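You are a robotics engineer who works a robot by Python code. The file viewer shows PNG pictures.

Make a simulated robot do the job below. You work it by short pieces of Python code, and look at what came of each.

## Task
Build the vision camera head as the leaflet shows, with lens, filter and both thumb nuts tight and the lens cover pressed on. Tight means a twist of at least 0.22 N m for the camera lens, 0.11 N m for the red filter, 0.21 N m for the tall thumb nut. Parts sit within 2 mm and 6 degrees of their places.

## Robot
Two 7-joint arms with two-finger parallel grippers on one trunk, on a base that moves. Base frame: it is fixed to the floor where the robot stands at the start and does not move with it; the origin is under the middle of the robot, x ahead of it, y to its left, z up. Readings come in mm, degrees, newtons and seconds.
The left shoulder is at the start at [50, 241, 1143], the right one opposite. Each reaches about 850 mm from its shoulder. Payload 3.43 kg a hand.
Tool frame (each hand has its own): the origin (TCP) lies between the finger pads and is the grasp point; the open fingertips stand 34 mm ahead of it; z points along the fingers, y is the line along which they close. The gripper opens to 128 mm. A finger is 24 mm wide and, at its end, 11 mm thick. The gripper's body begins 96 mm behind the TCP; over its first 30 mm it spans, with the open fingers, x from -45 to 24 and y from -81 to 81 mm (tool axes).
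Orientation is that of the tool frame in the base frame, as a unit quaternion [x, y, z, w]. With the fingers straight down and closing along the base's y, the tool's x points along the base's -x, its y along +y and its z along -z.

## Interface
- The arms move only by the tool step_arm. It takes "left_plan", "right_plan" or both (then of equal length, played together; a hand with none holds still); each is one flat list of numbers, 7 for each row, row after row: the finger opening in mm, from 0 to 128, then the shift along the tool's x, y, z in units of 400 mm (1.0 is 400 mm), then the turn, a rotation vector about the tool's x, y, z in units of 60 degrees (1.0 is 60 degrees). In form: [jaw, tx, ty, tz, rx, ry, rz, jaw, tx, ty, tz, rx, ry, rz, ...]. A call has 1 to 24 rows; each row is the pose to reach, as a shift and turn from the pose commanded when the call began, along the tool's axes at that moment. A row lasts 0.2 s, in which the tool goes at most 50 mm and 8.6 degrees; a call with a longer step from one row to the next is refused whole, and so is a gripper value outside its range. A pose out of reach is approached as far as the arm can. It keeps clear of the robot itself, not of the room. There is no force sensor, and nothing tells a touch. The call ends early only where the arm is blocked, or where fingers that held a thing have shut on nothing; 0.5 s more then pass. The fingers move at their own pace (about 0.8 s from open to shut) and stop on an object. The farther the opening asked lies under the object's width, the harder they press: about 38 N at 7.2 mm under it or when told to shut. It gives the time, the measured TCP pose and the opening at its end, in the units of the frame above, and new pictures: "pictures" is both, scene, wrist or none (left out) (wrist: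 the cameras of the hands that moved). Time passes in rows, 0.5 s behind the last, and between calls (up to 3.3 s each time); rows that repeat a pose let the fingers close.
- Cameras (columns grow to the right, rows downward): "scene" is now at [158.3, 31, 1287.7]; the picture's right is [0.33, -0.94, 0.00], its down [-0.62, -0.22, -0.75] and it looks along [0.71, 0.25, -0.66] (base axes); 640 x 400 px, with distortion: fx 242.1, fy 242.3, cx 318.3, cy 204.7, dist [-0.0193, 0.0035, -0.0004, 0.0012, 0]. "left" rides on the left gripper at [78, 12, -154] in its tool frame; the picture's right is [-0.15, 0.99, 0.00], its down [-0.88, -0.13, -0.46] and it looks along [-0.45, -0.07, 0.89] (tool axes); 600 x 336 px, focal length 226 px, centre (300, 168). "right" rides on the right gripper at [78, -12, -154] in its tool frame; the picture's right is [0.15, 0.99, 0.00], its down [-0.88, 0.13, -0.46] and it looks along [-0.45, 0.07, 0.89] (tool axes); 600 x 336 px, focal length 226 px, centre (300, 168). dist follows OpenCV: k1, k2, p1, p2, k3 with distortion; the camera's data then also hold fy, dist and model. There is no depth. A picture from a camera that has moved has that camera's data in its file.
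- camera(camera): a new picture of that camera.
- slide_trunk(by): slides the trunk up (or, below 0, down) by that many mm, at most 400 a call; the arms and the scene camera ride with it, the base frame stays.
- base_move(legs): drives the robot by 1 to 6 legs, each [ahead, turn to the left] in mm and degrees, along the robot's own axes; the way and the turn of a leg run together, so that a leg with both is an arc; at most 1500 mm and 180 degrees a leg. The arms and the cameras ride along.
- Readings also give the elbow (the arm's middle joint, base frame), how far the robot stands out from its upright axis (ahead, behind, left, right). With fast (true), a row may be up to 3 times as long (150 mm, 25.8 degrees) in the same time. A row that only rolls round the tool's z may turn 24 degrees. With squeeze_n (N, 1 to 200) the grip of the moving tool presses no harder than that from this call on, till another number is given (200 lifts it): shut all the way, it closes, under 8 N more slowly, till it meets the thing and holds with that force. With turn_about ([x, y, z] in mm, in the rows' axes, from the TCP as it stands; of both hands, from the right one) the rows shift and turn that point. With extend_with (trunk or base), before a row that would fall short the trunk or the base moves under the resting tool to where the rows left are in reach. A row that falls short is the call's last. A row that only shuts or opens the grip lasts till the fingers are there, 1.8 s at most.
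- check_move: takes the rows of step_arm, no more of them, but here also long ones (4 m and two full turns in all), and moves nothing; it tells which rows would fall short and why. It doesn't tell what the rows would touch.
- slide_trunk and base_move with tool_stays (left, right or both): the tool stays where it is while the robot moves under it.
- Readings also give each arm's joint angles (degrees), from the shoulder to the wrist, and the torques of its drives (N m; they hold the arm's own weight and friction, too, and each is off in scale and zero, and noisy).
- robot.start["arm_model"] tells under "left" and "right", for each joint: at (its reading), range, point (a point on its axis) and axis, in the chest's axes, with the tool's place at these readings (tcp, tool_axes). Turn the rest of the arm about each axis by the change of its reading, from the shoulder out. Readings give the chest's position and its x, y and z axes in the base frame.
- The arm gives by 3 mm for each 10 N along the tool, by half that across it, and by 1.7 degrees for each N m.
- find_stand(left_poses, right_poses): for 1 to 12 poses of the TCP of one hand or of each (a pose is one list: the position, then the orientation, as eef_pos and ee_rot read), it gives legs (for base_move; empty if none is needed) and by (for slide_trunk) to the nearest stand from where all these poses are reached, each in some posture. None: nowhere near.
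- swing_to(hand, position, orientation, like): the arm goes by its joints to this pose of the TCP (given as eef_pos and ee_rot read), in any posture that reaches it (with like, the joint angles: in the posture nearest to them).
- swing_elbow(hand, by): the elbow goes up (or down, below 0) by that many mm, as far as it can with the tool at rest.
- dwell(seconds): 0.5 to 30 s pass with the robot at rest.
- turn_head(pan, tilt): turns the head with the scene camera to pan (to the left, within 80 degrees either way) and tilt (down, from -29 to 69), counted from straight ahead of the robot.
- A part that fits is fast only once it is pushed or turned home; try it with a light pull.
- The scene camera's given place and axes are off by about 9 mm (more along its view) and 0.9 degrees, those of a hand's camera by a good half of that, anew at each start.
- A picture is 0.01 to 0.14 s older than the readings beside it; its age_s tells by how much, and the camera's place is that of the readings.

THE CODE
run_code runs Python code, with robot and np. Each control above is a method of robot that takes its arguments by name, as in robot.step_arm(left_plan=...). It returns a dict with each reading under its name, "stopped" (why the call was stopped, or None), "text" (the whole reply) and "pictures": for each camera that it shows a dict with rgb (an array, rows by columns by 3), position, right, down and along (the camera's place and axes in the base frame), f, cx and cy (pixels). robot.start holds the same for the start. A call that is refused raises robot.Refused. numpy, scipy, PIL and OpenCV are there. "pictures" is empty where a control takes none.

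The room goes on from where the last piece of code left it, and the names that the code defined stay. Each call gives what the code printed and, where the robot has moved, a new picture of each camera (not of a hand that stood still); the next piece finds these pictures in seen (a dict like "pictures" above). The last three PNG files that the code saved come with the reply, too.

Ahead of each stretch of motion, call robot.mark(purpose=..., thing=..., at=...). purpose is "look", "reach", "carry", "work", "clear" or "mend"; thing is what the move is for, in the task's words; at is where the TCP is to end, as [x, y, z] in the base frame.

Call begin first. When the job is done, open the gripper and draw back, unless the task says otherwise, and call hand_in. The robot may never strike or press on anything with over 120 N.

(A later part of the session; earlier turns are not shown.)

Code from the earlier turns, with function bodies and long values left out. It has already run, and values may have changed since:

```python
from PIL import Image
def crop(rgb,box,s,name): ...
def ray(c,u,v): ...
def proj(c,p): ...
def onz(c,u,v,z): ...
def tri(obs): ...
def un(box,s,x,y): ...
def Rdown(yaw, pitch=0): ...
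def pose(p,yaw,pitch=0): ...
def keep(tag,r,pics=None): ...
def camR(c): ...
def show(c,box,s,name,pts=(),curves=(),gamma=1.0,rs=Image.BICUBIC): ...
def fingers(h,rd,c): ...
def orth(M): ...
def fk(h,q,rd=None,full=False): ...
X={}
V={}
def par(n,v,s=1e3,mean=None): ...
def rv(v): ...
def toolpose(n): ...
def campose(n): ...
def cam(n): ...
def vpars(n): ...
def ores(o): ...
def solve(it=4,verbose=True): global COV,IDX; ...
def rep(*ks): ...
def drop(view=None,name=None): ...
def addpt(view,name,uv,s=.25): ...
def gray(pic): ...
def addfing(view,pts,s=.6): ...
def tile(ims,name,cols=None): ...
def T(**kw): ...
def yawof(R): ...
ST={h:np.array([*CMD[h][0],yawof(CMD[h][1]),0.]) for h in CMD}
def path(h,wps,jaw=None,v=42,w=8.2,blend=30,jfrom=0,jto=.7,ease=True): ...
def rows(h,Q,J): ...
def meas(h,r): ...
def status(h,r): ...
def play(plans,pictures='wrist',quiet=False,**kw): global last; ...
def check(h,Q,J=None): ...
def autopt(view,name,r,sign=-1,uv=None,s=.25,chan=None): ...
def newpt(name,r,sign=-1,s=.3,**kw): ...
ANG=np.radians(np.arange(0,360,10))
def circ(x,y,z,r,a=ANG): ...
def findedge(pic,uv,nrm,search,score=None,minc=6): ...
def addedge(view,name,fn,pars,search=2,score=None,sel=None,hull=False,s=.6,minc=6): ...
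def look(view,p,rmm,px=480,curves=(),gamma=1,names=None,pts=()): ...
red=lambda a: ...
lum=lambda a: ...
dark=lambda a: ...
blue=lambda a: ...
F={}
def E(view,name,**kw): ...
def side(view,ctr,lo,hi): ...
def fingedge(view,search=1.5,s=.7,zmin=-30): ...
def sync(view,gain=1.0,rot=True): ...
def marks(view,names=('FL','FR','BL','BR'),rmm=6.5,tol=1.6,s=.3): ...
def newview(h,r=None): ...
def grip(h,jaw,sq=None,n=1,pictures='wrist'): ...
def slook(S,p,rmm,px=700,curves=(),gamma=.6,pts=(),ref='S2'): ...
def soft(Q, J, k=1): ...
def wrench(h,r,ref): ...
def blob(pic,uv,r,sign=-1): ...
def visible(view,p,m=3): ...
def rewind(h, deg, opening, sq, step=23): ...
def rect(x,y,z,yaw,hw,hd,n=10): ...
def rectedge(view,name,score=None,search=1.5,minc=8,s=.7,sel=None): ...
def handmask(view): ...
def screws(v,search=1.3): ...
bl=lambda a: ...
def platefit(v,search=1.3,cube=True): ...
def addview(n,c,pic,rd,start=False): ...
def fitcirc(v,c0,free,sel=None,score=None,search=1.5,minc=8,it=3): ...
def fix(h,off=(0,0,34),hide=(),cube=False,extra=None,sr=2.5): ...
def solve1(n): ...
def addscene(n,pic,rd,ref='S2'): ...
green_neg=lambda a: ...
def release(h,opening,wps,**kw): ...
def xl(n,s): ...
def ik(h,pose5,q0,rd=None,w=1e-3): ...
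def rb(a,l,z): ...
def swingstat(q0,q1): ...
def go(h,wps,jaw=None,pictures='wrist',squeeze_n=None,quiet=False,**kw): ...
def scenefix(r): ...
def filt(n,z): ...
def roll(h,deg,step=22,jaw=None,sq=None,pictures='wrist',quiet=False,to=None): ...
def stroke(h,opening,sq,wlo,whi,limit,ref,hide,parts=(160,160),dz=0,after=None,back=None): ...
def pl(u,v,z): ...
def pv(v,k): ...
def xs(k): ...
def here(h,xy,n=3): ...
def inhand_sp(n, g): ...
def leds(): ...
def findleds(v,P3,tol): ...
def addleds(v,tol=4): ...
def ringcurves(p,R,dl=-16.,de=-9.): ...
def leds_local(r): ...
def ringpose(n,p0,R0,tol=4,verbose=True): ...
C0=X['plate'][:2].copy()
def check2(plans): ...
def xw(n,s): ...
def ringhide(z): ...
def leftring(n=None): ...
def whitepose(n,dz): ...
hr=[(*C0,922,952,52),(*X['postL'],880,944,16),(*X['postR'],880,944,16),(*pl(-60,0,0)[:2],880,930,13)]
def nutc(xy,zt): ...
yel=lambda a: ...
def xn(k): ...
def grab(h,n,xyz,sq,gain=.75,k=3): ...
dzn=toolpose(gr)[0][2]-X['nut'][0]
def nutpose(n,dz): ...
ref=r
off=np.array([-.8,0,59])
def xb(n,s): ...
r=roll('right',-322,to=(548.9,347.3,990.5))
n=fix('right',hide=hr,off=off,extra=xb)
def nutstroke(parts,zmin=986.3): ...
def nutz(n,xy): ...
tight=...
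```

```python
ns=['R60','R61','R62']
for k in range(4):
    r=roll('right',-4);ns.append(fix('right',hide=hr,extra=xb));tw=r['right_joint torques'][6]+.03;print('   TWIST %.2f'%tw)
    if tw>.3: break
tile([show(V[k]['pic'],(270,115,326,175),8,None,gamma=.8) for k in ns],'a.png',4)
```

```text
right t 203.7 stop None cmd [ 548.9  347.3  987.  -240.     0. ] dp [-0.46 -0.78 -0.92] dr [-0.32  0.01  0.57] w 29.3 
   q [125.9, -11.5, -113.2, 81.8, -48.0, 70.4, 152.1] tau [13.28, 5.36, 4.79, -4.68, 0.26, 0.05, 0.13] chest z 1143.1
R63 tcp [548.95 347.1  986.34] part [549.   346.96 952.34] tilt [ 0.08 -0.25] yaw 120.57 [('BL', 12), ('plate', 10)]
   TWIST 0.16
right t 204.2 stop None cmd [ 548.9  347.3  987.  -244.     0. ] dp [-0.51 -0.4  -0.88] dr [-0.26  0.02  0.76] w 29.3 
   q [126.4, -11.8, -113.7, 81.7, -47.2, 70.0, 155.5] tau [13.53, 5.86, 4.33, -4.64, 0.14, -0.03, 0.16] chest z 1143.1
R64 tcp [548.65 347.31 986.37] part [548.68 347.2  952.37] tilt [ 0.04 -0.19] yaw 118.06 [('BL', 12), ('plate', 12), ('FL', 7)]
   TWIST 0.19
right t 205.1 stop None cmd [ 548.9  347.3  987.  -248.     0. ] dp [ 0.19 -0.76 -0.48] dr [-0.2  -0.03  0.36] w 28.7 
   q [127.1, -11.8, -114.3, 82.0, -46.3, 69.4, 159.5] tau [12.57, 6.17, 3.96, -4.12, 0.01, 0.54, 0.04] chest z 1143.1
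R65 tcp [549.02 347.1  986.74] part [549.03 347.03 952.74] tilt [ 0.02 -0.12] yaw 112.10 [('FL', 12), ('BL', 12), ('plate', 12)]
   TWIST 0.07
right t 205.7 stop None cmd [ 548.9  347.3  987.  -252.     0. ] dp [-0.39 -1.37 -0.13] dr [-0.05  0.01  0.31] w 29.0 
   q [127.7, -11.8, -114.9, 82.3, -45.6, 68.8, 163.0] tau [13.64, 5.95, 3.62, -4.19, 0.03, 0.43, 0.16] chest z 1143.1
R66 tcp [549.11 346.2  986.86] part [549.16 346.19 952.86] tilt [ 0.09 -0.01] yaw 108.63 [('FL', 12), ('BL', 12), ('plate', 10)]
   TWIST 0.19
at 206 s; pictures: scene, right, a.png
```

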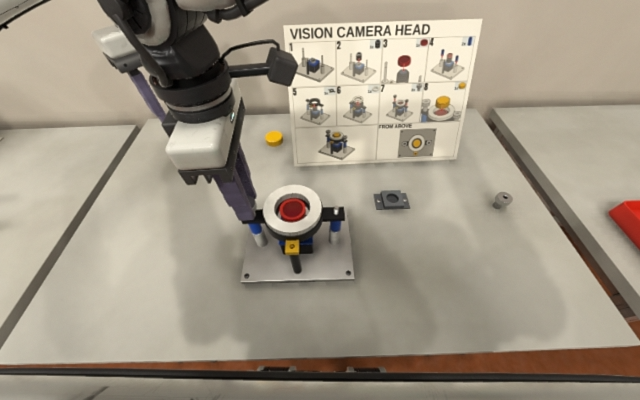

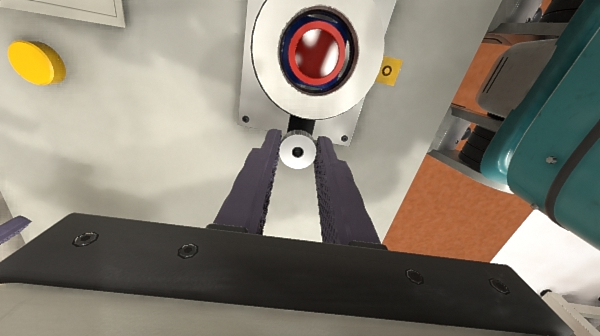

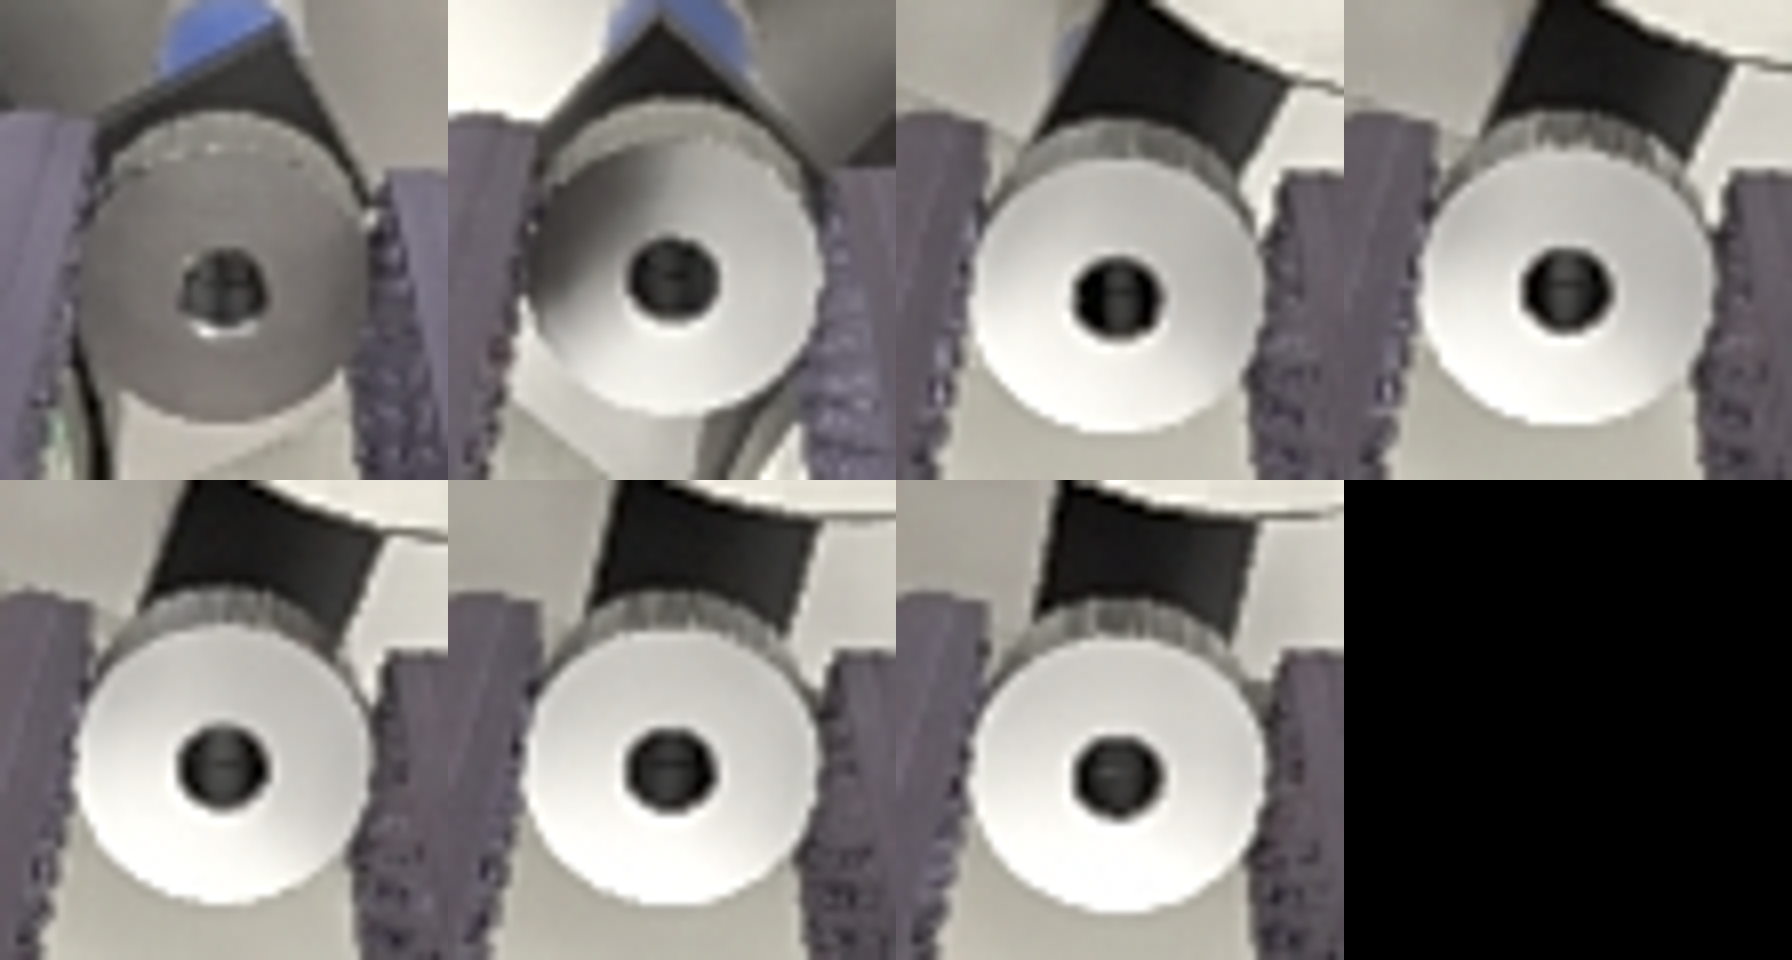

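```python
ST['right'][2]=987.2
r=rewind('right',66,40,200);ns=[fix('right',hide=hr,extra=xb)]
for d in(16,8,8,8):
    r=roll('right',-d,step=8);ns.append(fix('right',hide=hr,extra=xb));tw=r['right_joint torques'][6]+.03;print('   TWIST %.2f'%tw)
    if tw>.29: break
tile([show(V[k]['pic'],(270,115,326,175),8,None,gamma=.8) for k in ns],'a.png',4)
```

```text
right t 208.1 stop None cmd [ 548.9  347.3  987.2 -186.     0. ] dp [ 0.38 -0.09  0.94] dr [-0.25 -0.33  0.13] w 28.8 
   q [119.3, -9.0, -105.7, 81.9, -57.8, 76.3, 103.3] tau [12.56, 4.34, 4.59, -2.51, 0.26, 0.58, -0.09] chest z 1143.1
R67 tcp [549.32 347.53 988.13] part [549.52 347.41 954.13] tilt [ 0.34 -0.2 ] yaw 173.97 [('BL', 12), ('BR', 12), ('plate', 22)]
right t 208.9 stop None cmd [ 548.9  347.3  987.2 -202.     0. ] dp [ 0.27 -0.93  0.6 ] dr [ 0.1  -0.25  0.96] w 28.7 
   q [121.0, -9.2, -107.5, 82.3, -55.6, 74.5, 117.6] tau [12.87, 4.53, 3.61, -2.63, 0.27, 0.79, 0.33] chest z 1143.1
R68 tcp [549.41 346.91 987.95] part [549.58 347.02 953.95] tilt [0.29 0.18] yaw 159.35 [('BL', 12), ('plate', 15)]
   TWIST 0.36
at 209 s; pictures: scene, right, a.png
```

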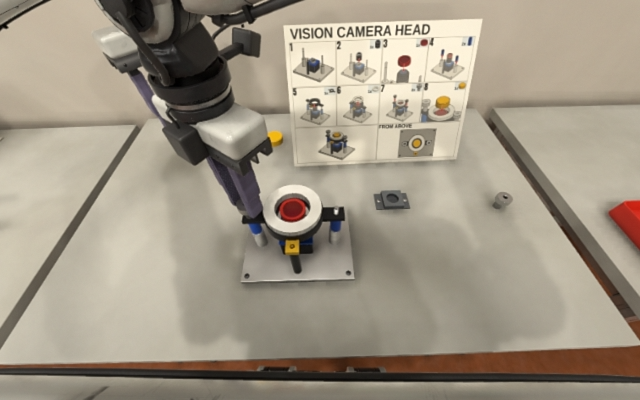

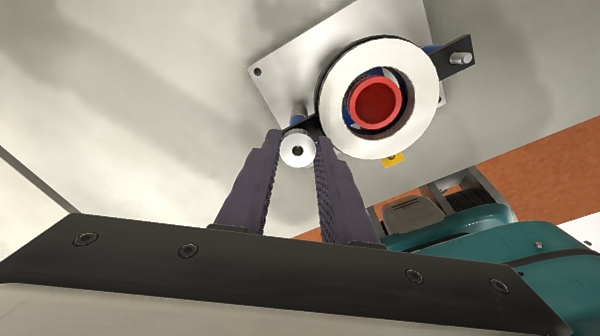

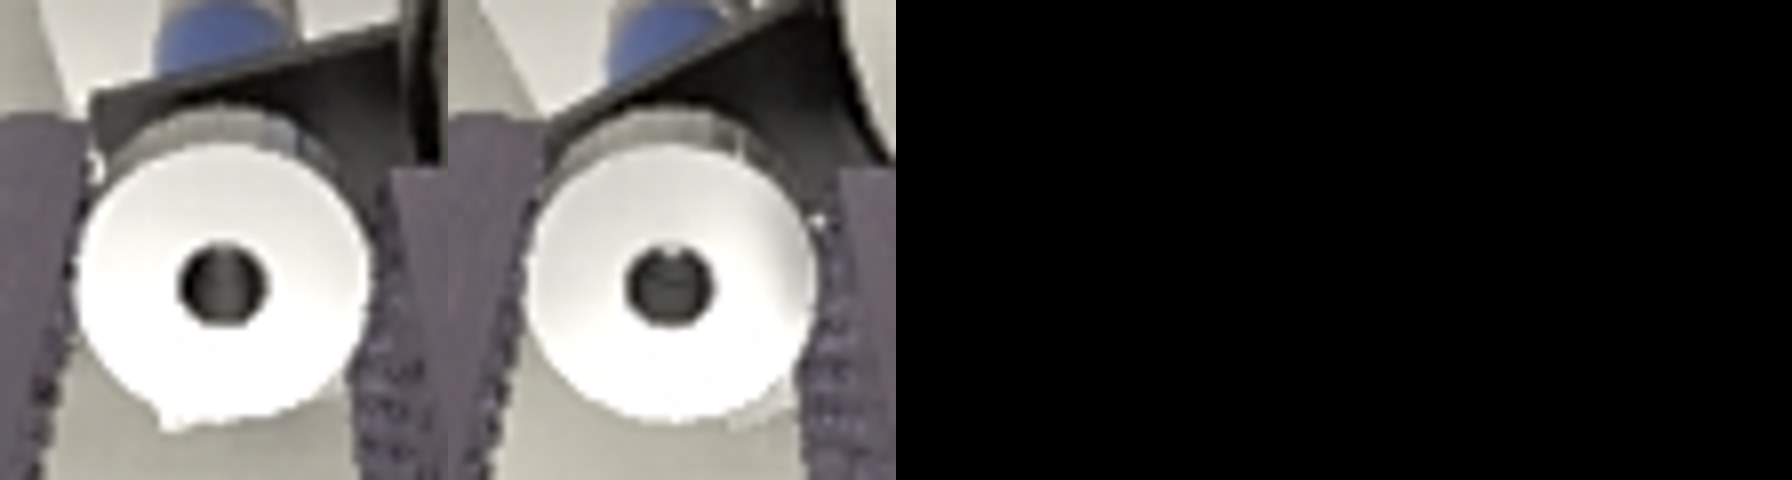

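```python
robot.mark(purpose='clear',thing='thumb nut',at=[*X['postL'],1035])
r=grip('right',46,pictures=None)
robot.mark(purpose='reach',thing='second thumb nut',at=[*X['n2'],878])
r=go('right',[(548.9,347.3,1045,-195),(*X['n2'],990,12),(*X['n2'],879,20)],46,blend=30,v=44,w=19)
n=fix('right',hide=hr,extra=xn('n2'),off=(0,0,26));solve(1,False);print(X['n2'],toolpose(n)[0])
```

```text
right t 210.3 stop None cmd [ 548.9  347.3  987.2 -202.     0. ] dp [0.6 1.5 0.3] dr [-0.22  0.04  0.21] w 45.9 
   q [120.8, -9.5, -107.7, 81.7, -55.2, 74.8, 117.9] tau [12.2, 4.26, 4.67, -3.41, -0.05, 0.04, -0.03] chest z 1143.1
right t 214.2 stop None cmd [ 769.8  -125.58  879.     20.      0.  ] dp [ 2.76  0.08 -0.95] dr [-0.18  0.08 -0.03] w 45.9 
   q [95.1, 65.9, -101.7, 93.3, -88.4, 83.0, -158.4] tau [11.76, 0.32, 6.1, -0.04, -0.01, 0.11, -0.01] chest z 1143.2
R69 tcp [ 772.44 -126.28  877.89] part [ 772.4  -126.37  851.89] tilt [-0.08 -0.19] yaw 20.00 [('n2o', 18)]
[ 769.92 -125.31] [ 772.47 -126.03  877.94]
at 214 s; pictures: scene, right
```

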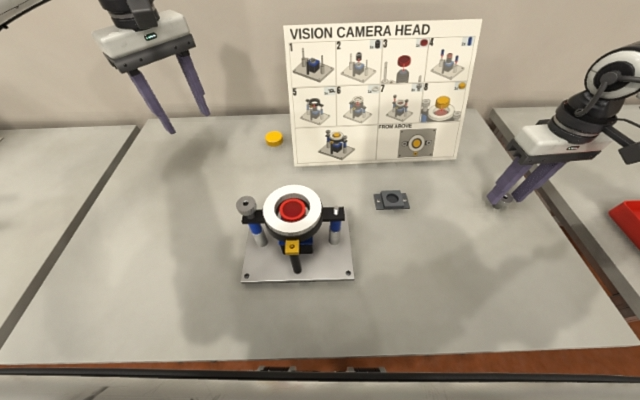

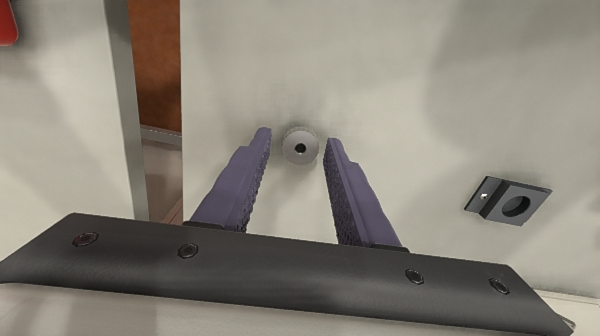

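```python
r=grab('right',n,(*X['n2'],877.8),25);assert 27<r['right_width']<32
gr=fix('right',hide=hr);dzn=toolpose(gr)[0][2]-X['nut'][0];a,t=nutpose(gr,dzn)
off=np.array([t[0],0,dzn+33]);tg=X['postR']-(Rdown(84).as_matrix()@off)[:2]
robot.mark(purpose='carry',thing='second thumb nut',at=[*X['postR'],994])
r=go('right',[(*X['n2'],920,20),(670,60,1030,55),(*tg,1035,84),(*tg,1009,84)],blend=25,v=40,pictures='both');ref=r
hr=[(*C0,922,952,52),(*X['postL'],880,963,17),(*X['postR'],880,944,16),(*pl(-60,0,0)[:2],880,930,13)]
n=fix('right',hide=hr,off=off,extra=xb);s=scenefix(r);a,t=nutpose(n,dzn);print(X['postR'])
cv=nutc(a[:2],a[2])+[F['ptopR'][0]()]
tile([look(n,a,60,600,curves=cv,gamma=.7),look(s,a[:3]-[0,0,25],50,600,curves=cv,gamma=.7),look(s,[*X['postL'],940],40,600,curves=nutc(X['postL'],962),gamma=.7)],'a.png')
```

```text
right t 215.9 stop None cmd [ 769.92 -125.31  877.8    20.      0.  ] dp [0.14 0.84 0.87] dr [ 0.04 -0.34  0.03] w 29.4 
   q [95.1, 66.4, -101.6, 94.4, -88.7, 82.7, -157.8] tau [11.42, 0.3, 6.01, -0.47, 0.02, 0.14, -0.04] chest z 1143.2
R70 tcp [ 770.06 -124.47  878.67] part [ 770.26 -124.44  844.67] tilt [0.34 0.04] yaw 20.03 []
   nut [ 770.13 -124.49  853.1 ] (72, 0.13) in tool [ 0.08 -0.01 25.57] by rim [-0.09 -0.21 25.57] (26, 0.1)
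right t 219.4 stop None cmd [ 589.54  209.49 1009.     84.      0.  ] dp [-1.96 -1.76  0.95] dr [-0.06 -0.14  0.02] w 29.4 
   q [106.0, 19.7, -88.2, 105.8, -73.6, 93.0, -162.7] tau [13.49, 0.77, 5.89, -1.58, 0.06, 0.14, -0.01] chest z 1142.8
R71 tcp [ 587.12  207.52 1010.  ] part [587.17 207.33 951.44] tilt [ 0.07 -0.1 ] yaw 83.73 [('FR', 12), ('BR', 12), ('plate', 8)]
   nut [587.09 207.58 984.44] (72, 0.25) in tool [-0.1   0.07 25.57] by rim [-0.13 -0.32 25.57] (26, 0.12)
[589.53 209.41]
at 219 s; pictures: scene, right, a.png
```

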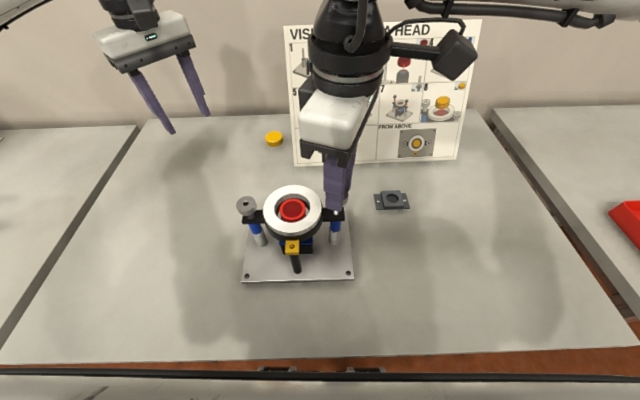

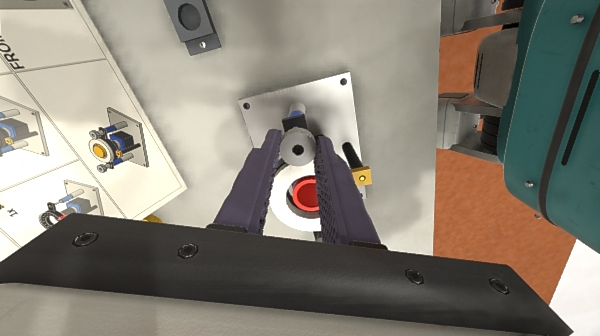

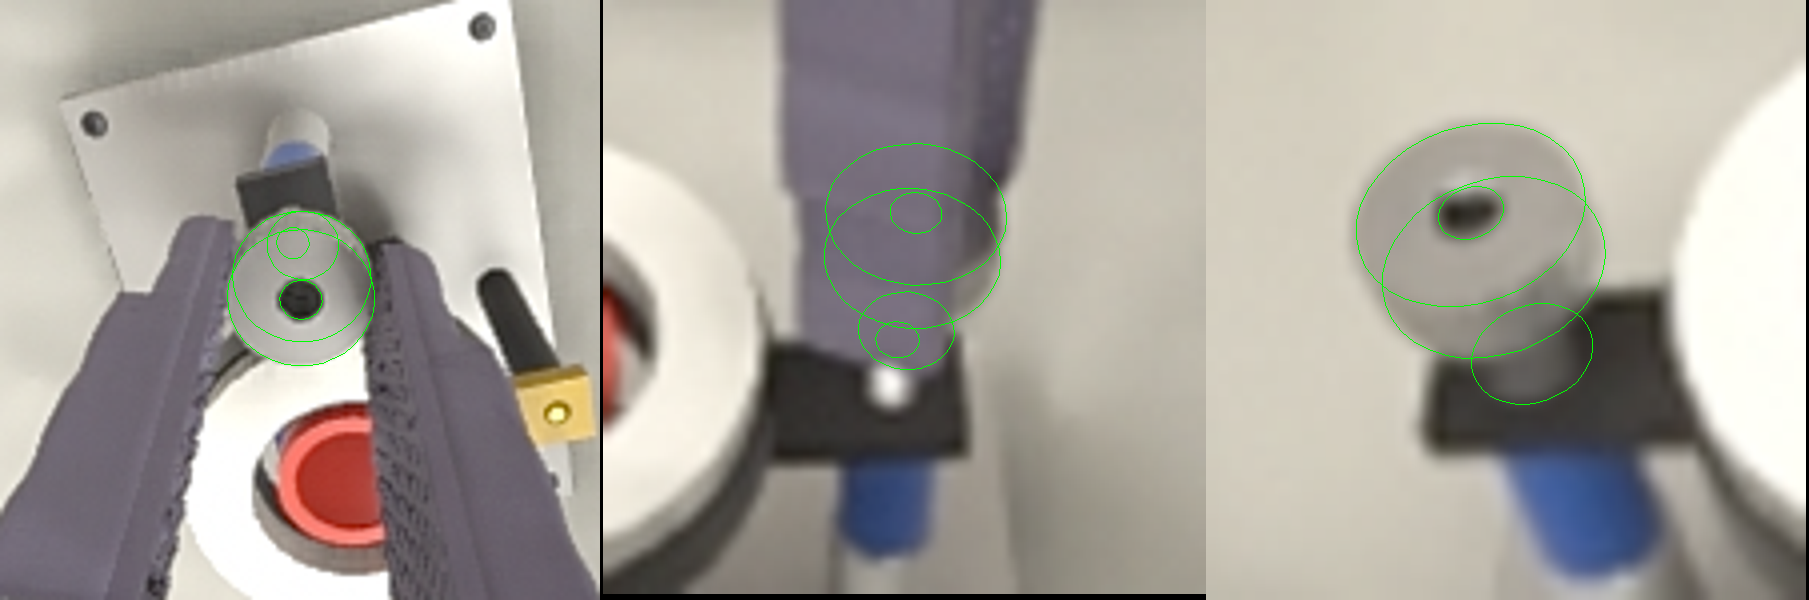

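```python
sync(n,.85)
r=go('right',[(*tg,1006,84),(*tg,1000,84)],v=5,blend=2);f=wrench('right',r,ref);n=fix('right',hide=hr,off=off,extra=xb);a,t=nutpose(n,dzn)
if f[2]<3.5 and toolpose(n)[0][2]<1002:
    r=go('right',[(*tg,991,84)],v=6);f=wrench('right',r,ref);n=fix('right',hide=hr,off=off,extra=xb);a,t=nutpose(n,dzn)
```

```text
right t 220.9 stop None cmd [ 589.54  209.49 1000.     84.      0.  ] dp [0.31 0.77 1.28] dr [-0.4   0.02  0.46] w 29.4 
   q [105.0, 19.1, -88.8, 105.1, -74.7, 92.5, -163.5] tau [13.51, 1.49, 6.15, -1.24, -0.12, -0.13, 0.02] chest z 1142.8
   force on hand [-0.3 -0.5 -0.2] tau7 0.02
R72 tcp [ 589.95  210.65 1001.35] part [589.94 210.22 942.78] tilt [-0.   -0.35] yaw 84.22 [('FR', 12), ('BR', 12), ('plate', 8)]
   nut [589.92 210.59 975.78] (72, 0.13) in tool [-0.09  0.04 25.57] by rim [-0.17 -0.2  25.57] (25, 0.12)
right t 222.1 stop None cmd [589.54 209.49 991.    84.     0.  ] dp [ 0.33 -0.33  2.57] dr [-0.25 -0.22  0.47] w 29.5 
   q [104.3, 19.3, -89.4, 105.8, -75.6, 91.8, -163.1] tau [10.95, 0.21, 4.91, -1.12, -0.2, -0.84, -0.03] chest z 1142.9
   force on hand [ 0.1 -3.4  6.9] tau7 -0.03
R73 tcp [589.51 209.43 993.68] part [589.67 209.12 935.11] tilt [ 0.17 -0.22] yaw 84.17 [('FR', 12), ('BR', 12), ('plate', 8)]
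   nut [589.61 209.01 968.11] (72, 0.13) in tool [ 0.31 -0.05 25.57] by rim [-0.15 -0.03 25.57] (27, 0.27)
at 222 s; pictures: scene, right
```

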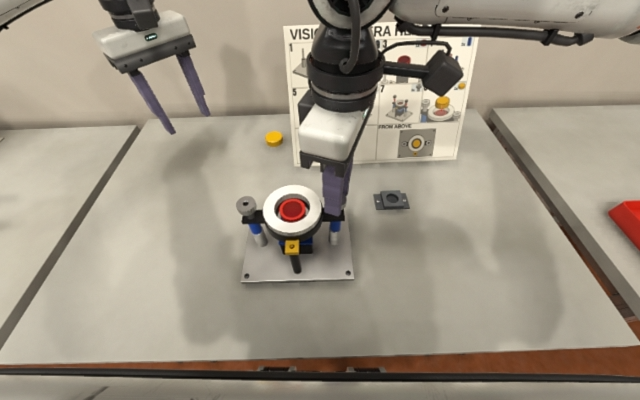

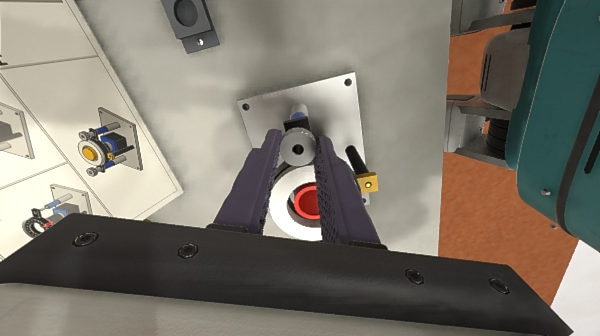

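```python
robot.mark(purpose='work',thing='second thumb nut',at=[*X['postR'],987.5])
z0=toolpose(n)[0][2]
r=roll('right',-322,to=(*tg,990.3));n=fix('right',hide=hr,off=off,extra=xb);a,t=nutpose(n,dzn);sunk=z0-toolpose(n)[0][2];print('sunk',sunk)
if sunk>.7:
    for z in(989.2,988,987):
        r=rewind('right',322,40,25);n=fix('right',hide=hr,extra=xb);nutz(n,X['postR']);assert 27<r['right_width']<32
        r=roll('right',-322,to=(*tg,z));n=fix('right',hide=hr,extra=xb);nutz(n,X['postR']);tw=r['right_joint torques'][6]+.03;print('   TWIST %.2f'%tw)
        if tw>.13: break
```

```text
right t 225.7 stop None cmd [ 589.54  209.49  990.3  -238.      0.  ] dp [ 0.61 -0.21  1.67] dr [-0.11 -0.05  0.55] w 29.4 
   q [140.4, 6.8, -128.9, 105.9, -40.7, 58.3, 137.8] tau [11.04, 2.39, 3.11, -4.33, -0.07, -0.73, 0.02] chest z 1142.7
R74 tcp [589.72 209.48 992.18] part [589.76 209.33 933.61] tilt [-0.   -0.08] yaw 123.16 [('FR', 12), ('BR', 12), ('plate', 12)]
   nut [589.81 209.71 966.61] (72, 0.14) in tool [-0.17 -0.23 25.57] by rim [-0.35 -0.15 25.57] (27, 0.13)
sunk 1.5013105209832247
right t 230.8 stop None cmd [589.54 209.49 990.3   84.     0.  ] dp [-0.57  1.83  1.45] dr [ 0.09 -0.33  0.39] w 29.5 
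   q [103.9, 19.4, -89.3, 106.2, -76.3, 91.4, -162.7] tau [12.93, 0.88, 5.7, -0.49, 0.7, 0.08, -0.01] chest z 1143.2
R75 tcp [589.1  211.04 991.59] part [589.3  211.07 957.59] tilt [0.34 0.05] yaw 84.09 [('FR', 12), ('BR', 12), ('plate', 8)]
   nut top 966.99 (72, 0.37)
right t 234.4 stop None cmd [ 589.54  209.49  989.2  -238.      0.  ] dp [-0.8   0.62  0.31] dr [-0.03  0.29  0.27] w 29.4 
   q [139.3, 7.4, -128.0, 105.8, -41.8, 58.9, 139.1] tau [12.83, 3.37, 2.83, -4.86, -0.51, -0.03, 0.0] chest z 1141.9
R76 tcp [588.73 210.5  989.83] part [588.56 210.5  955.83] tilt [-0.28  0.01] yaw 123.51 [('FR', 12), ('BR', 12), ('plate', 12)]
   nut top 965.35 (72, 0.25)
   TWIST 0.03
right t 239.6 stop None cmd [589.54 209.49 989.2   84.     0.  ] dp [-0.07  1.51  0.44] dr [ 0.22 -0.27  0.5 ] w 29.2 
   q [103.3, 19.6, -88.8, 106.3, -76.7, 91.8, -162.8] tau [13.6, 0.7, 6.04, -1.13, -0.14, 0.15, -0.01] chest z 1142.9
R77 tcp [589.61 210.81 989.83] part [589.79 210.93 955.83] tilt [0.3  0.19] yaw 84.29 [('FR', 12), ('BR', 12), ('plate', 8)]
   nut top 965.34 (72, 0.25)
right t 243.2 stop None cmd [ 589.54  209.49  988.   -238.      0.  ] dp [-0.01  0.35  1.6 ] dr [-0.03  0.04  0.44] w 28.8 
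   q [138.4, 8.0, -127.1, 106.1, -43.5, 59.3, 140.2] tau [11.53, 2.72, 2.87, -4.83, -0.33, -0.2, 0.01] chest z 1142.9
R78 tcp [589.27 210.18 989.58] part [589.23 210.19 955.58] tilt [-0.07  0.02] yaw 122.71 [('FR', 12), ('BR', 12), ('plate', 12)]
   nut top 964.63 (72, 0.25)
   TWIST 0.04
right t 248.5 stop None cmd [589.54 209.49 988.    84.     0.  ] dp [0.91 2.   2.82] dr [-0.04 -0.03  0.49] w 28.7 
   q [103.8, 19.4, -89.6, 105.9, -76.0, 91.2, -163.2] tau [13.25, 0.96, 5.91, -1.57, 0.09, 0.13, -0.06] chest z 1142.9
R79 tcp [589.86 211.22 990.53] part [589.82 211.17 956.53] tilt [-0.07 -0.08] yaw 84.20 [('FR', 12), ('BR', 12), ('plate', 8)]
   nut top 965.66 (72, 0.25)
right t 252.1 stop None cmd [ 589.54  209.49  987.   -238.      0.  ] dp [-0.87  1.21  1.35] dr [ 0.   -0.01  0.18] w 28.5 
   q [137.5, 8.6, -126.3, 106.1, -44.7, 59.9, 141.3] tau [11.05, 2.52, 2.78, -4.37, -0.45, -0.01, -0.05] chest z 1142.5
R80 tcp [588.57 210.69 988.43] part [588.56 210.69 954.43] tilt [-0.  0.] yaw 122.87 [('FR', 12), ('BR', 12), ('plate', 12)]
   nut top 964.0 (72, 0.26)
   TWIST -0.02
at 252 s; pictures: scene, right
```

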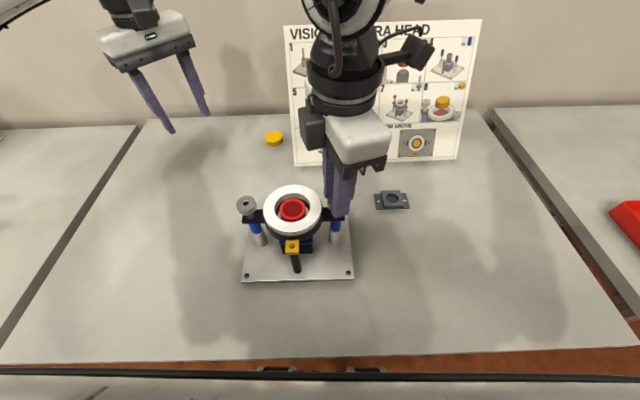

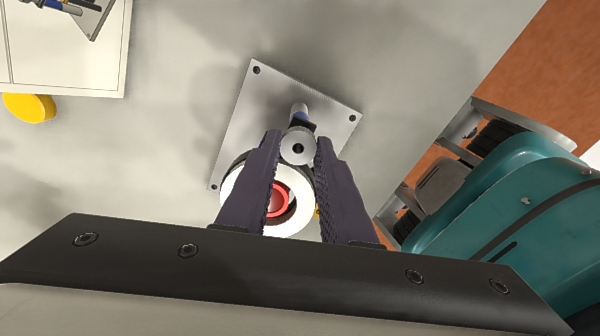

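```python
ST['right'][1]-=1.0;ST['right'][2]=986.6
r=rewind('right',290,40,200);n=fix('right',hide=hr,extra=xb);assert 27<r['right_width']<32
for d in(165,32,24,16,16,8,8):
    r=roll('right',-d,step=22 if d>40 else 8);n=fix('right',hide=hr,extra=xb);nutz(n,X['postR']);tw=r['right_joint torques'][6]+.03;print('   TWIST %.2f'%tw)
    if tw>.3: break
```

```text
right t 256.3 stop None cmd [589.54 208.49 986.6   52.     0.  ] dp [1.49 2.05 1.49] dr [-0.11 -0.16  0.49] w 28.6 
   q [104.7, 19.6, -90.8, 106.3, -75.8, 90.1, -131.2] tau [13.13, 1.45, 5.84, -1.3, 0.05, 0.22, -0.05] chest z 1143.4
R81 tcp [590.56 210.58 988.15] part [590.61 210.52 954.15] tilt [ 0.09 -0.1 ] yaw 52.19 [('FL', 12), ('FR', 12), ('plate', 11)]
right t 258.5 stop None cmd [ 589.54  208.49  986.6  -113.      0.  ] dp [ 0.13 -0.02 -0.61] dr [-0.08 -0.04  0.74] w 28.6 
   q [119.7, 17.4, -107.0, 106.4, -64.3, 76.2, 28.4] tau [13.18, 0.86, 5.33, -2.69, -0.33, -0.65, 0.17] chest z 1144.5
R82 tcp [589.66 208.49 985.98] part [589.68 208.45 951.98] tilt [ 0.04 -0.08] yaw -111.73 [('BR', 12), ('plate', 11)]
   nut top 961.8 (72, 0.25)
   TWIST 0.20
right t 260.1 stop None cmd [ 589.54  208.49  986.6  -145.      0.  ] dp [2.32 1.39 1.87] dr [ 0.14 -0.13  0.9 ] w 28.6 
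   q [123.8, 16.1, -111.4, 106.3, -60.7, 72.2, 58.1] tau [13.69, 1.65, 5.53, -3.26, 0.13, 0.26, 0.18] chest z 1144.2
R83 tcp [591.14 209.77 988.31] part [591.16 209.83 954.31] tilt [0.03 0.12] yaw -144.31 [('BR', 12), ('plate', 17)]
   nut top 963.23 (72, 0.25)
   TWIST 0.21
right t 261.3 stop None cmd [ 589.54  208.49  986.6  -169.      0.  ] dp [1.37 0.77 2.99] dr [ 0.03 -0.16  0.59] w 28.6 
   q [126.7, 15.0, -114.4, 106.4, -58.0, 69.7, 80.8] tau [13.65, 2.08, 5.07, -3.57, 0.22, -0.04, 0.25] chest z 1144.2
R84 tcp [590.5  209.27 989.08] part [590.55 209.25 955.08] tilt [ 0.09 -0.04] yaw -167.93 [('BL', 12), ('BR', 12), ('plate', 22)]
   nut top 962.89 (72, 0.25)
   TWIST 0.28
right t 262.2 stop None cmd [ 589.54  208.49  986.6  -185.      0.  ] dp [0.72 0.84 1.7 ] dr [ 0.08 -0.22  0.86] w 28.5 
   q [128.7, 14.1, -116.6, 106.4, -56.0, 67.9, 95.3] tau [13.55, 2.25, 4.84, -3.75, 0.22, 0.04, 0.32] chest z 1144.2
R85 tcp [590.35 209.07 988.23] part [590.49 209.08 954.23] tilt [0.22 0.03] yaw 175.79 [('BL', 12), ('BR', 12), ('plate', 23)]
   nut top 962.52 (72, 0.25)
   TWIST 0.35
at 262 s; pictures: scene, right
```

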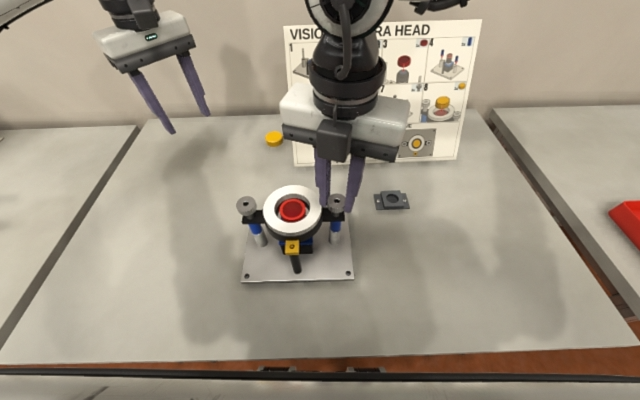

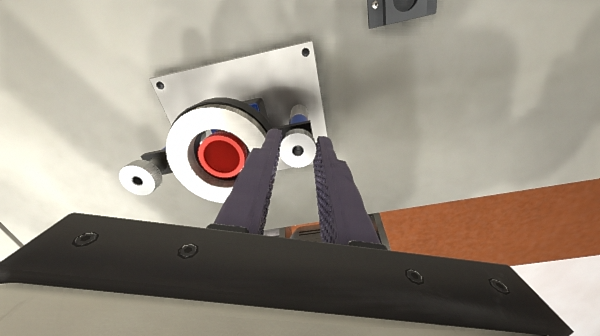

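```python
def uvz(p): return np.r_[(rv([0,0,-16.4])@[p[0],p[1],0])[:2],p[2]]
def torb(p): return np.r_[(rv([0,0,-14.6])@[p[0]-219,p[1]-142.2,0])[:2],p[2]]
print('cover',uvz(X['cov']))
for v,pts in(('L5',[(0,150),(85,232)]),('L6',[(0,175),(65,252)]),('L7',[(0,203),(70,262)]),('L2',[(0,258),(70,272)]),('R8',[(600,196),(570,292)])):
    for q in pts: print('rear table',v,torb(onz(cam(v),*q,820)))
print('table edge',torb(onz(cam('R71'),437,150,820)),'body bound at table height',[torb(onz(cam('R71'),*q,820)) for q in((503,150),(508,60),(510,200))])
for v,q in(('L34',(160,4)),('L34',(116,130)),('L11',(458,142)),('R80',(124,97)),('R43',(142,98))): print('leaflet/stand',v,uvz(onz(cam(v),*q,821)))
print(robot.find_stand(left_poses=[pose((*X['cov'][:2],862),286),pose((*X['cov'][:2],920),286),pose((*C0,990),255)])['text'])
tile([show(V[v]['pic'],(0,0,600,336),1,None).resize((900,504)) for v in('L5','L8','L34','L11','R71','R43')],'a.png',2)
```

```text
cover [951.63 182.93 834.92]
rear table L5 [-92.77 346.31 820.  ]
rear table L5 [-152.73  164.48  820.  ]
rear table L6 [-187.4   463.87  820.  ]
rear table L6 [-291.9   283.73  820.  ]
rear table L7 [-295.19  519.55  820.  ]
rear table L7 [-344.78  358.75  820.  ]
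rear table L2 [  6.02 654.73 820.  ]
rear table L2 [ -4.78 558.37 820.  ]
rear table R8 [-54.65 232.7  820.  ]
rear table R8 [-96.55 466.88 820.  ]
table edge [171.16  81.87 820.  ] body bound at table height [array([ 68.56, 102.78, 820.  ]), array([ 87.49, -33.41, 820.  ]), array([ 37.48, 207.53, 820.  ])]
leaflet/stand L34 [844.92 119.9  821.  ]
leaflet/stand L34 [1037.12  127.97  821.  ]
leaflet/stand L11 [847.71 121.95 821.  ]
leaflet/stand R80 [843.68 122.9  821.  ]
leaflet/stand R43 [844.3  122.99 821.  ]
legs: [[0.0, -90.0], [-75.0, 0.0]]
by: -100.0
at 262 s; pictures: scene, a.png
```

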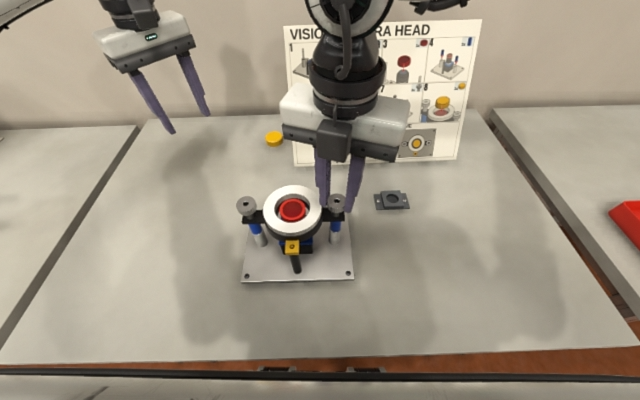

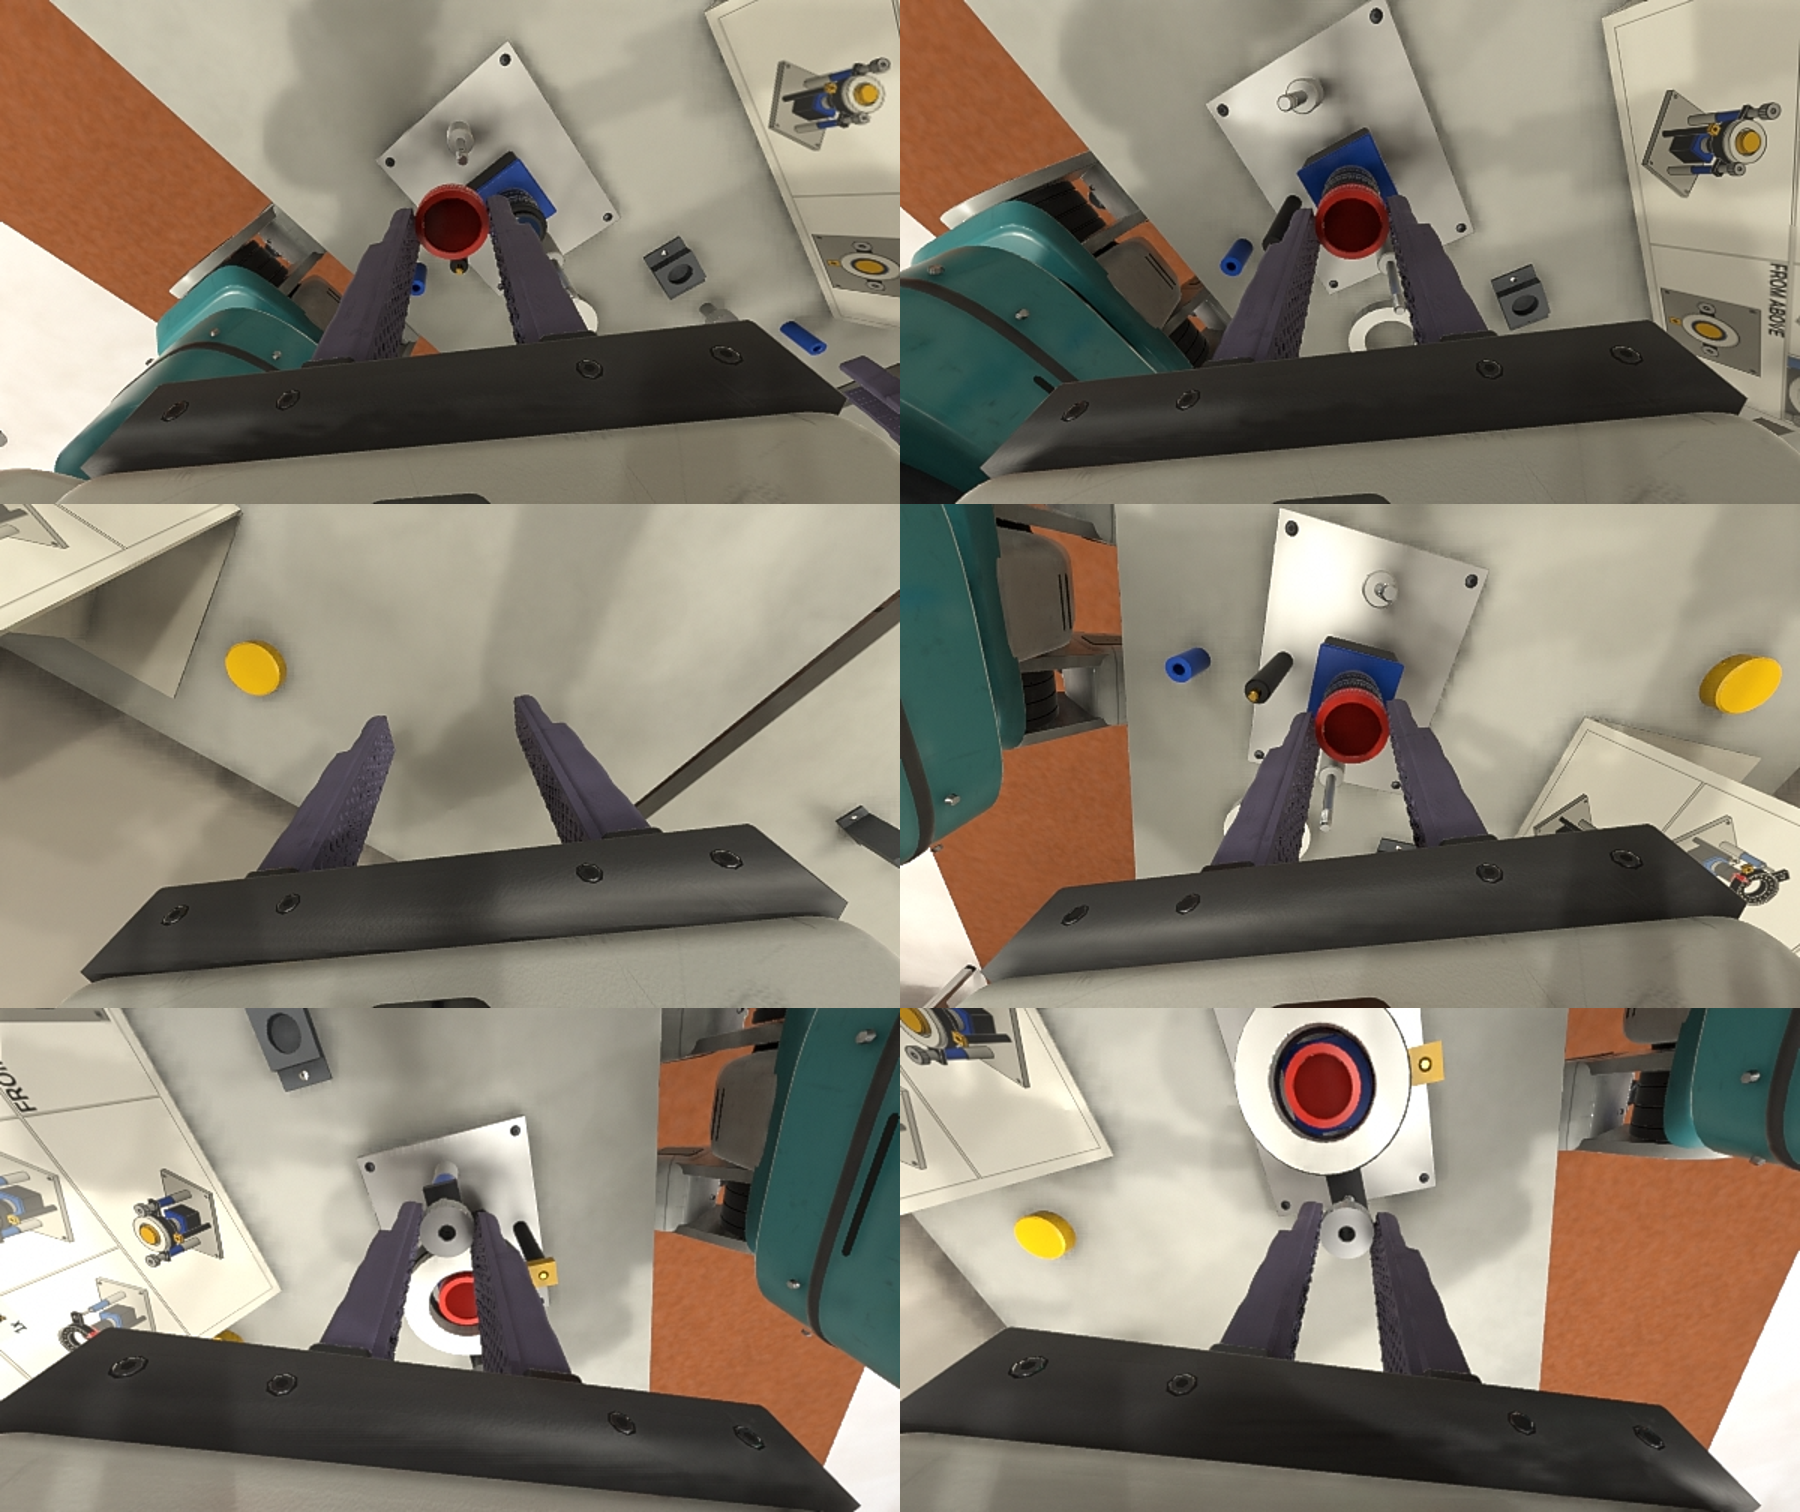

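```python
robot.mark(purpose='clear',thing='second thumb nut',at=[650,10,1060])
r=grip('right',50,pictures=None)
r=go('right',[(589.5,208.5,1045,-183),(650,10,1060,-140)],70,blend=30,jfrom=.3)
hr=[(*C0,922,952,52),(*X['postL'],880,963,17),(*X['postR'],880,963,17),(*pl(-60,0,0)[:2],880,930,13)]
nr=fix('right',hide=hr,extra=xb)
robot.mark(purpose='reach',thing='lens cover',at=[*X['cov'][:2],863])
r=robot.base_move(legs=[[0,-17]],tool_stays='left');print(r['text']);last=r
nl=fix('left',extra=lambda n,s:E(n,'cov',hull=True,score=yel,search=s,minc=15))
c=np.array(r['chest position']);A_=np.array(r['chest axes']);sh=c+50*A_[0]+241*A_[1];print(sh,np.linalg.norm(sh-[*X['cov'][:2],863+236]))
```

```text
right t 263.7 stop None cmd [ 589.54  208.49  986.6  -185.      0.  ] dp [1.16 2.61 1.9 ] dr [-0.01 -0.23  0.3 ] w 49.6 
   q [128.7, 14.0, -116.7, 106.3, -55.9, 67.8, 95.7] tau [11.82, 1.79, 4.29, -2.84, -0.06, 0.03, -0.01] chest z 1144.2
right t 265.9 stop None cmd [ 650.   10. 1060. -140.    0.] dp [0.4  1.76 0.63] dr [ 0.03 -0.01  0.67] w 69.6 
   q [133.9, 52.2, -113.6, 113.4, -61.7, 91.5, 30.0] tau [10.2, -3.33, 4.78, -2.52, -0.05, 0.12, -0.03] chest z 1143.4
R86 tcp [ 650.64   11.5  1060.45] part [ 650.69   11.47 1026.45] tilt [ 0.08 -0.05] yaw -139.53 [('FR', 12), ('plate', 6)]
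time_s: 269.1
left_eef_pos: [710.2, 556.8, 1000.3]
left_ee_rot: [-0.518, 0.856, 0.0, 0.001]
left_width: 69.4
left_joint angles: [102.3, 65.4, -90.0, 85.0, -86.0, 101.6, -95.5]
left_joint torques: [10.65, -2.3, 5.96, -0.41, 0.05, -0.02, -0.11]
left_elbow: [433.6, 649.3, 1171.2]
right_eef_pos: [594.7, -108.0, 1059.6]
right_ee_rot: [0.979, 0.204, 0.001, -0.001]
right_width: 69.6
right_joint angles: [133.4, 52.4, -113.1, 113.3, -61.9, 91.8, 30.4]
right_joint torques: [9.85, -3.22, 5.07, -2.68, 0.02, 0.03, -0.02]
right_elbow: [403.0, -342.4, 1276.0]
trunk travel left (down, up): [-314.0, 87.0]
robot x, y, heading: [216.7, 143.0, -2.1]
stands out: [546.0, 280.0, 571.0, 544.0]
chest position: [219.6, 142.1, 1143.2]
chest axes: [[0.9993, -0.0371, 0.0], [0.0371, 0.9993, 0.0], [0.0, 0.0, 1.0]]
head pan, tilt: [-0.1, 54.1]
L35 tcp [ 711.36  556.78 1000.29] part [711.44 556.85 966.29] tilt [0.14 0.12] yaw 62.24 [('cov', 36)]
[ 278.51  381.08 1143.2 ] 587.8277249072195
at 269 s; pictures: scene, right
```

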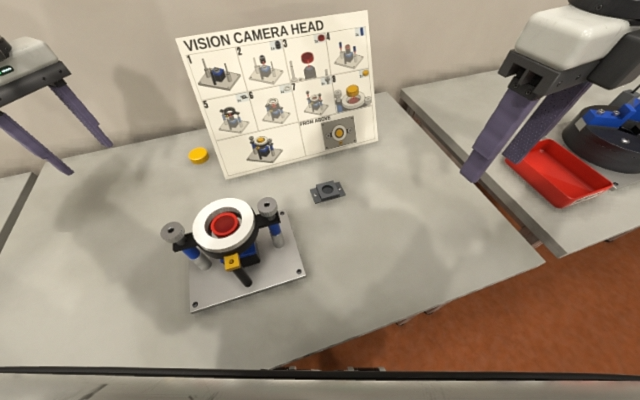

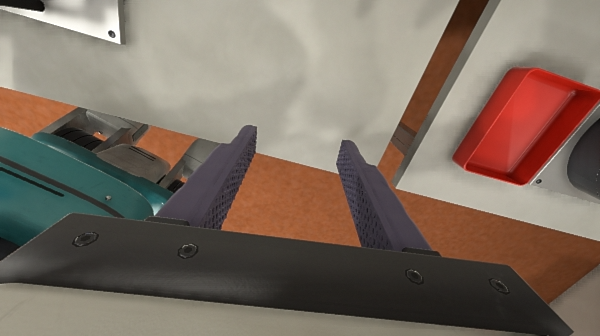

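```python
def handmodel(h,q,rd,hw=42,rr=52):
    p,R,pts,ax=fk(h,q,rd,True);a=ax[5];w=pts[5];z=-R[:,2];f=np.cross(a,z)
    cyl=[w+s*hw*a+rr*(np.cos(ANG)[:,None]*z+np.sin(ANG)[:,None]*f) for s in(-1,1)]
    box=[np.array([[-45,-25,zz],[-45,25,zz],[-24,25,zz],[-24,81,zz],[24,81,zz],[24,-81,zz],[-24,-81,zz],[-24,-25,zz]])@R.T+p for zz in(-96,-140)]
    return cyl+box+[circ(0,0,-175,40)@R.T+p]
ims=[]
for s,h in(('S4','left'),('S3','left'),('S3','right')):
    rd=V[s]['rd'];cv=handmodel(h,rd[h+'_joint angles'],rd);ims.append(show(V[s]['pic'],{'S4left':(150,0,400,250),'S3left':(0,70,250,320),'S3right':(390,0,640,250)}[s+h],3,None,curves=[proj(cam(s),np.vstack([k,k[:1]])) for k in cv],gamma=.6).resize((640,640),Image.LANCZOS))
tile(ims,'a.png')
BLc,TLc=np.array([776.4,356.5,821]),np.array([924.4,404.2,1083]);e1=(TLc-BLc);Ln=np.linalg.norm(e1);e1/=Ln;e2=np.array([896.7-776.4,-42.7-356.5,0]);e2-=e1*(e1@e2);e2/=np.linalg.norm(e2)
def dleaf(P):
    d=P-BLc;a=np.clip(d@e1,0,Ln);b=np.clip(d@e2,0,420);return np.linalg.norm(d-a[:,None]*e1-b[:,None]*e2,axis=1).min()
for yw in(276,286,296):
  for z in(863,900,950):
    q,e=ik('left',np.array([*X['cov'][:2],z,yw,0]),[95,25,-95,32,-88,85,115]);print(yw,z,q.round(0),round(e,2),[round(dleaf(k)) for k in handmodel('left',q,last)])
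```

```text
276 863 [ 88.  28. -96.  39. -86.  84. 110.] 0.0 [22, 69, 20, 15, 21]
276 900 [ 91.  28. -95.  40. -86.  88. 110.] 0.0 [41, 75, 18, 10, 30]
276 950 [ 96.  28. -95.  39. -85.  93. 110.] 0.0 [76, 98, 12, 32, 55]
286 863 [ 88.  28. -96.  39. -86.  84. 120.] 0.0 [22, 69, 13, 23, 21]
286 900 [ 91.  28. -95.  40. -86.  88. 120.] 0.0 [41, 75, 24, 12, 30]
286 950 [ 96.  28. -95.  39. -85.  93. 120.] 0.0 [76, 98, 12, 27, 55]
296 863 [ 88.  28. -96.  39. -86.  84. 130.] 0.0 [22, 69, 11, 19, 21]
296 900 [ 91.  28. -96.  40. -86.  88. 130.] 0.0 [41, 75, 16, 18, 30]
296 950 [ 96.  28. -95.  39. -85.  93. 130.] 0.0 [76, 98, 17, 24, 55]
at 269 s; pictures: a.png
```

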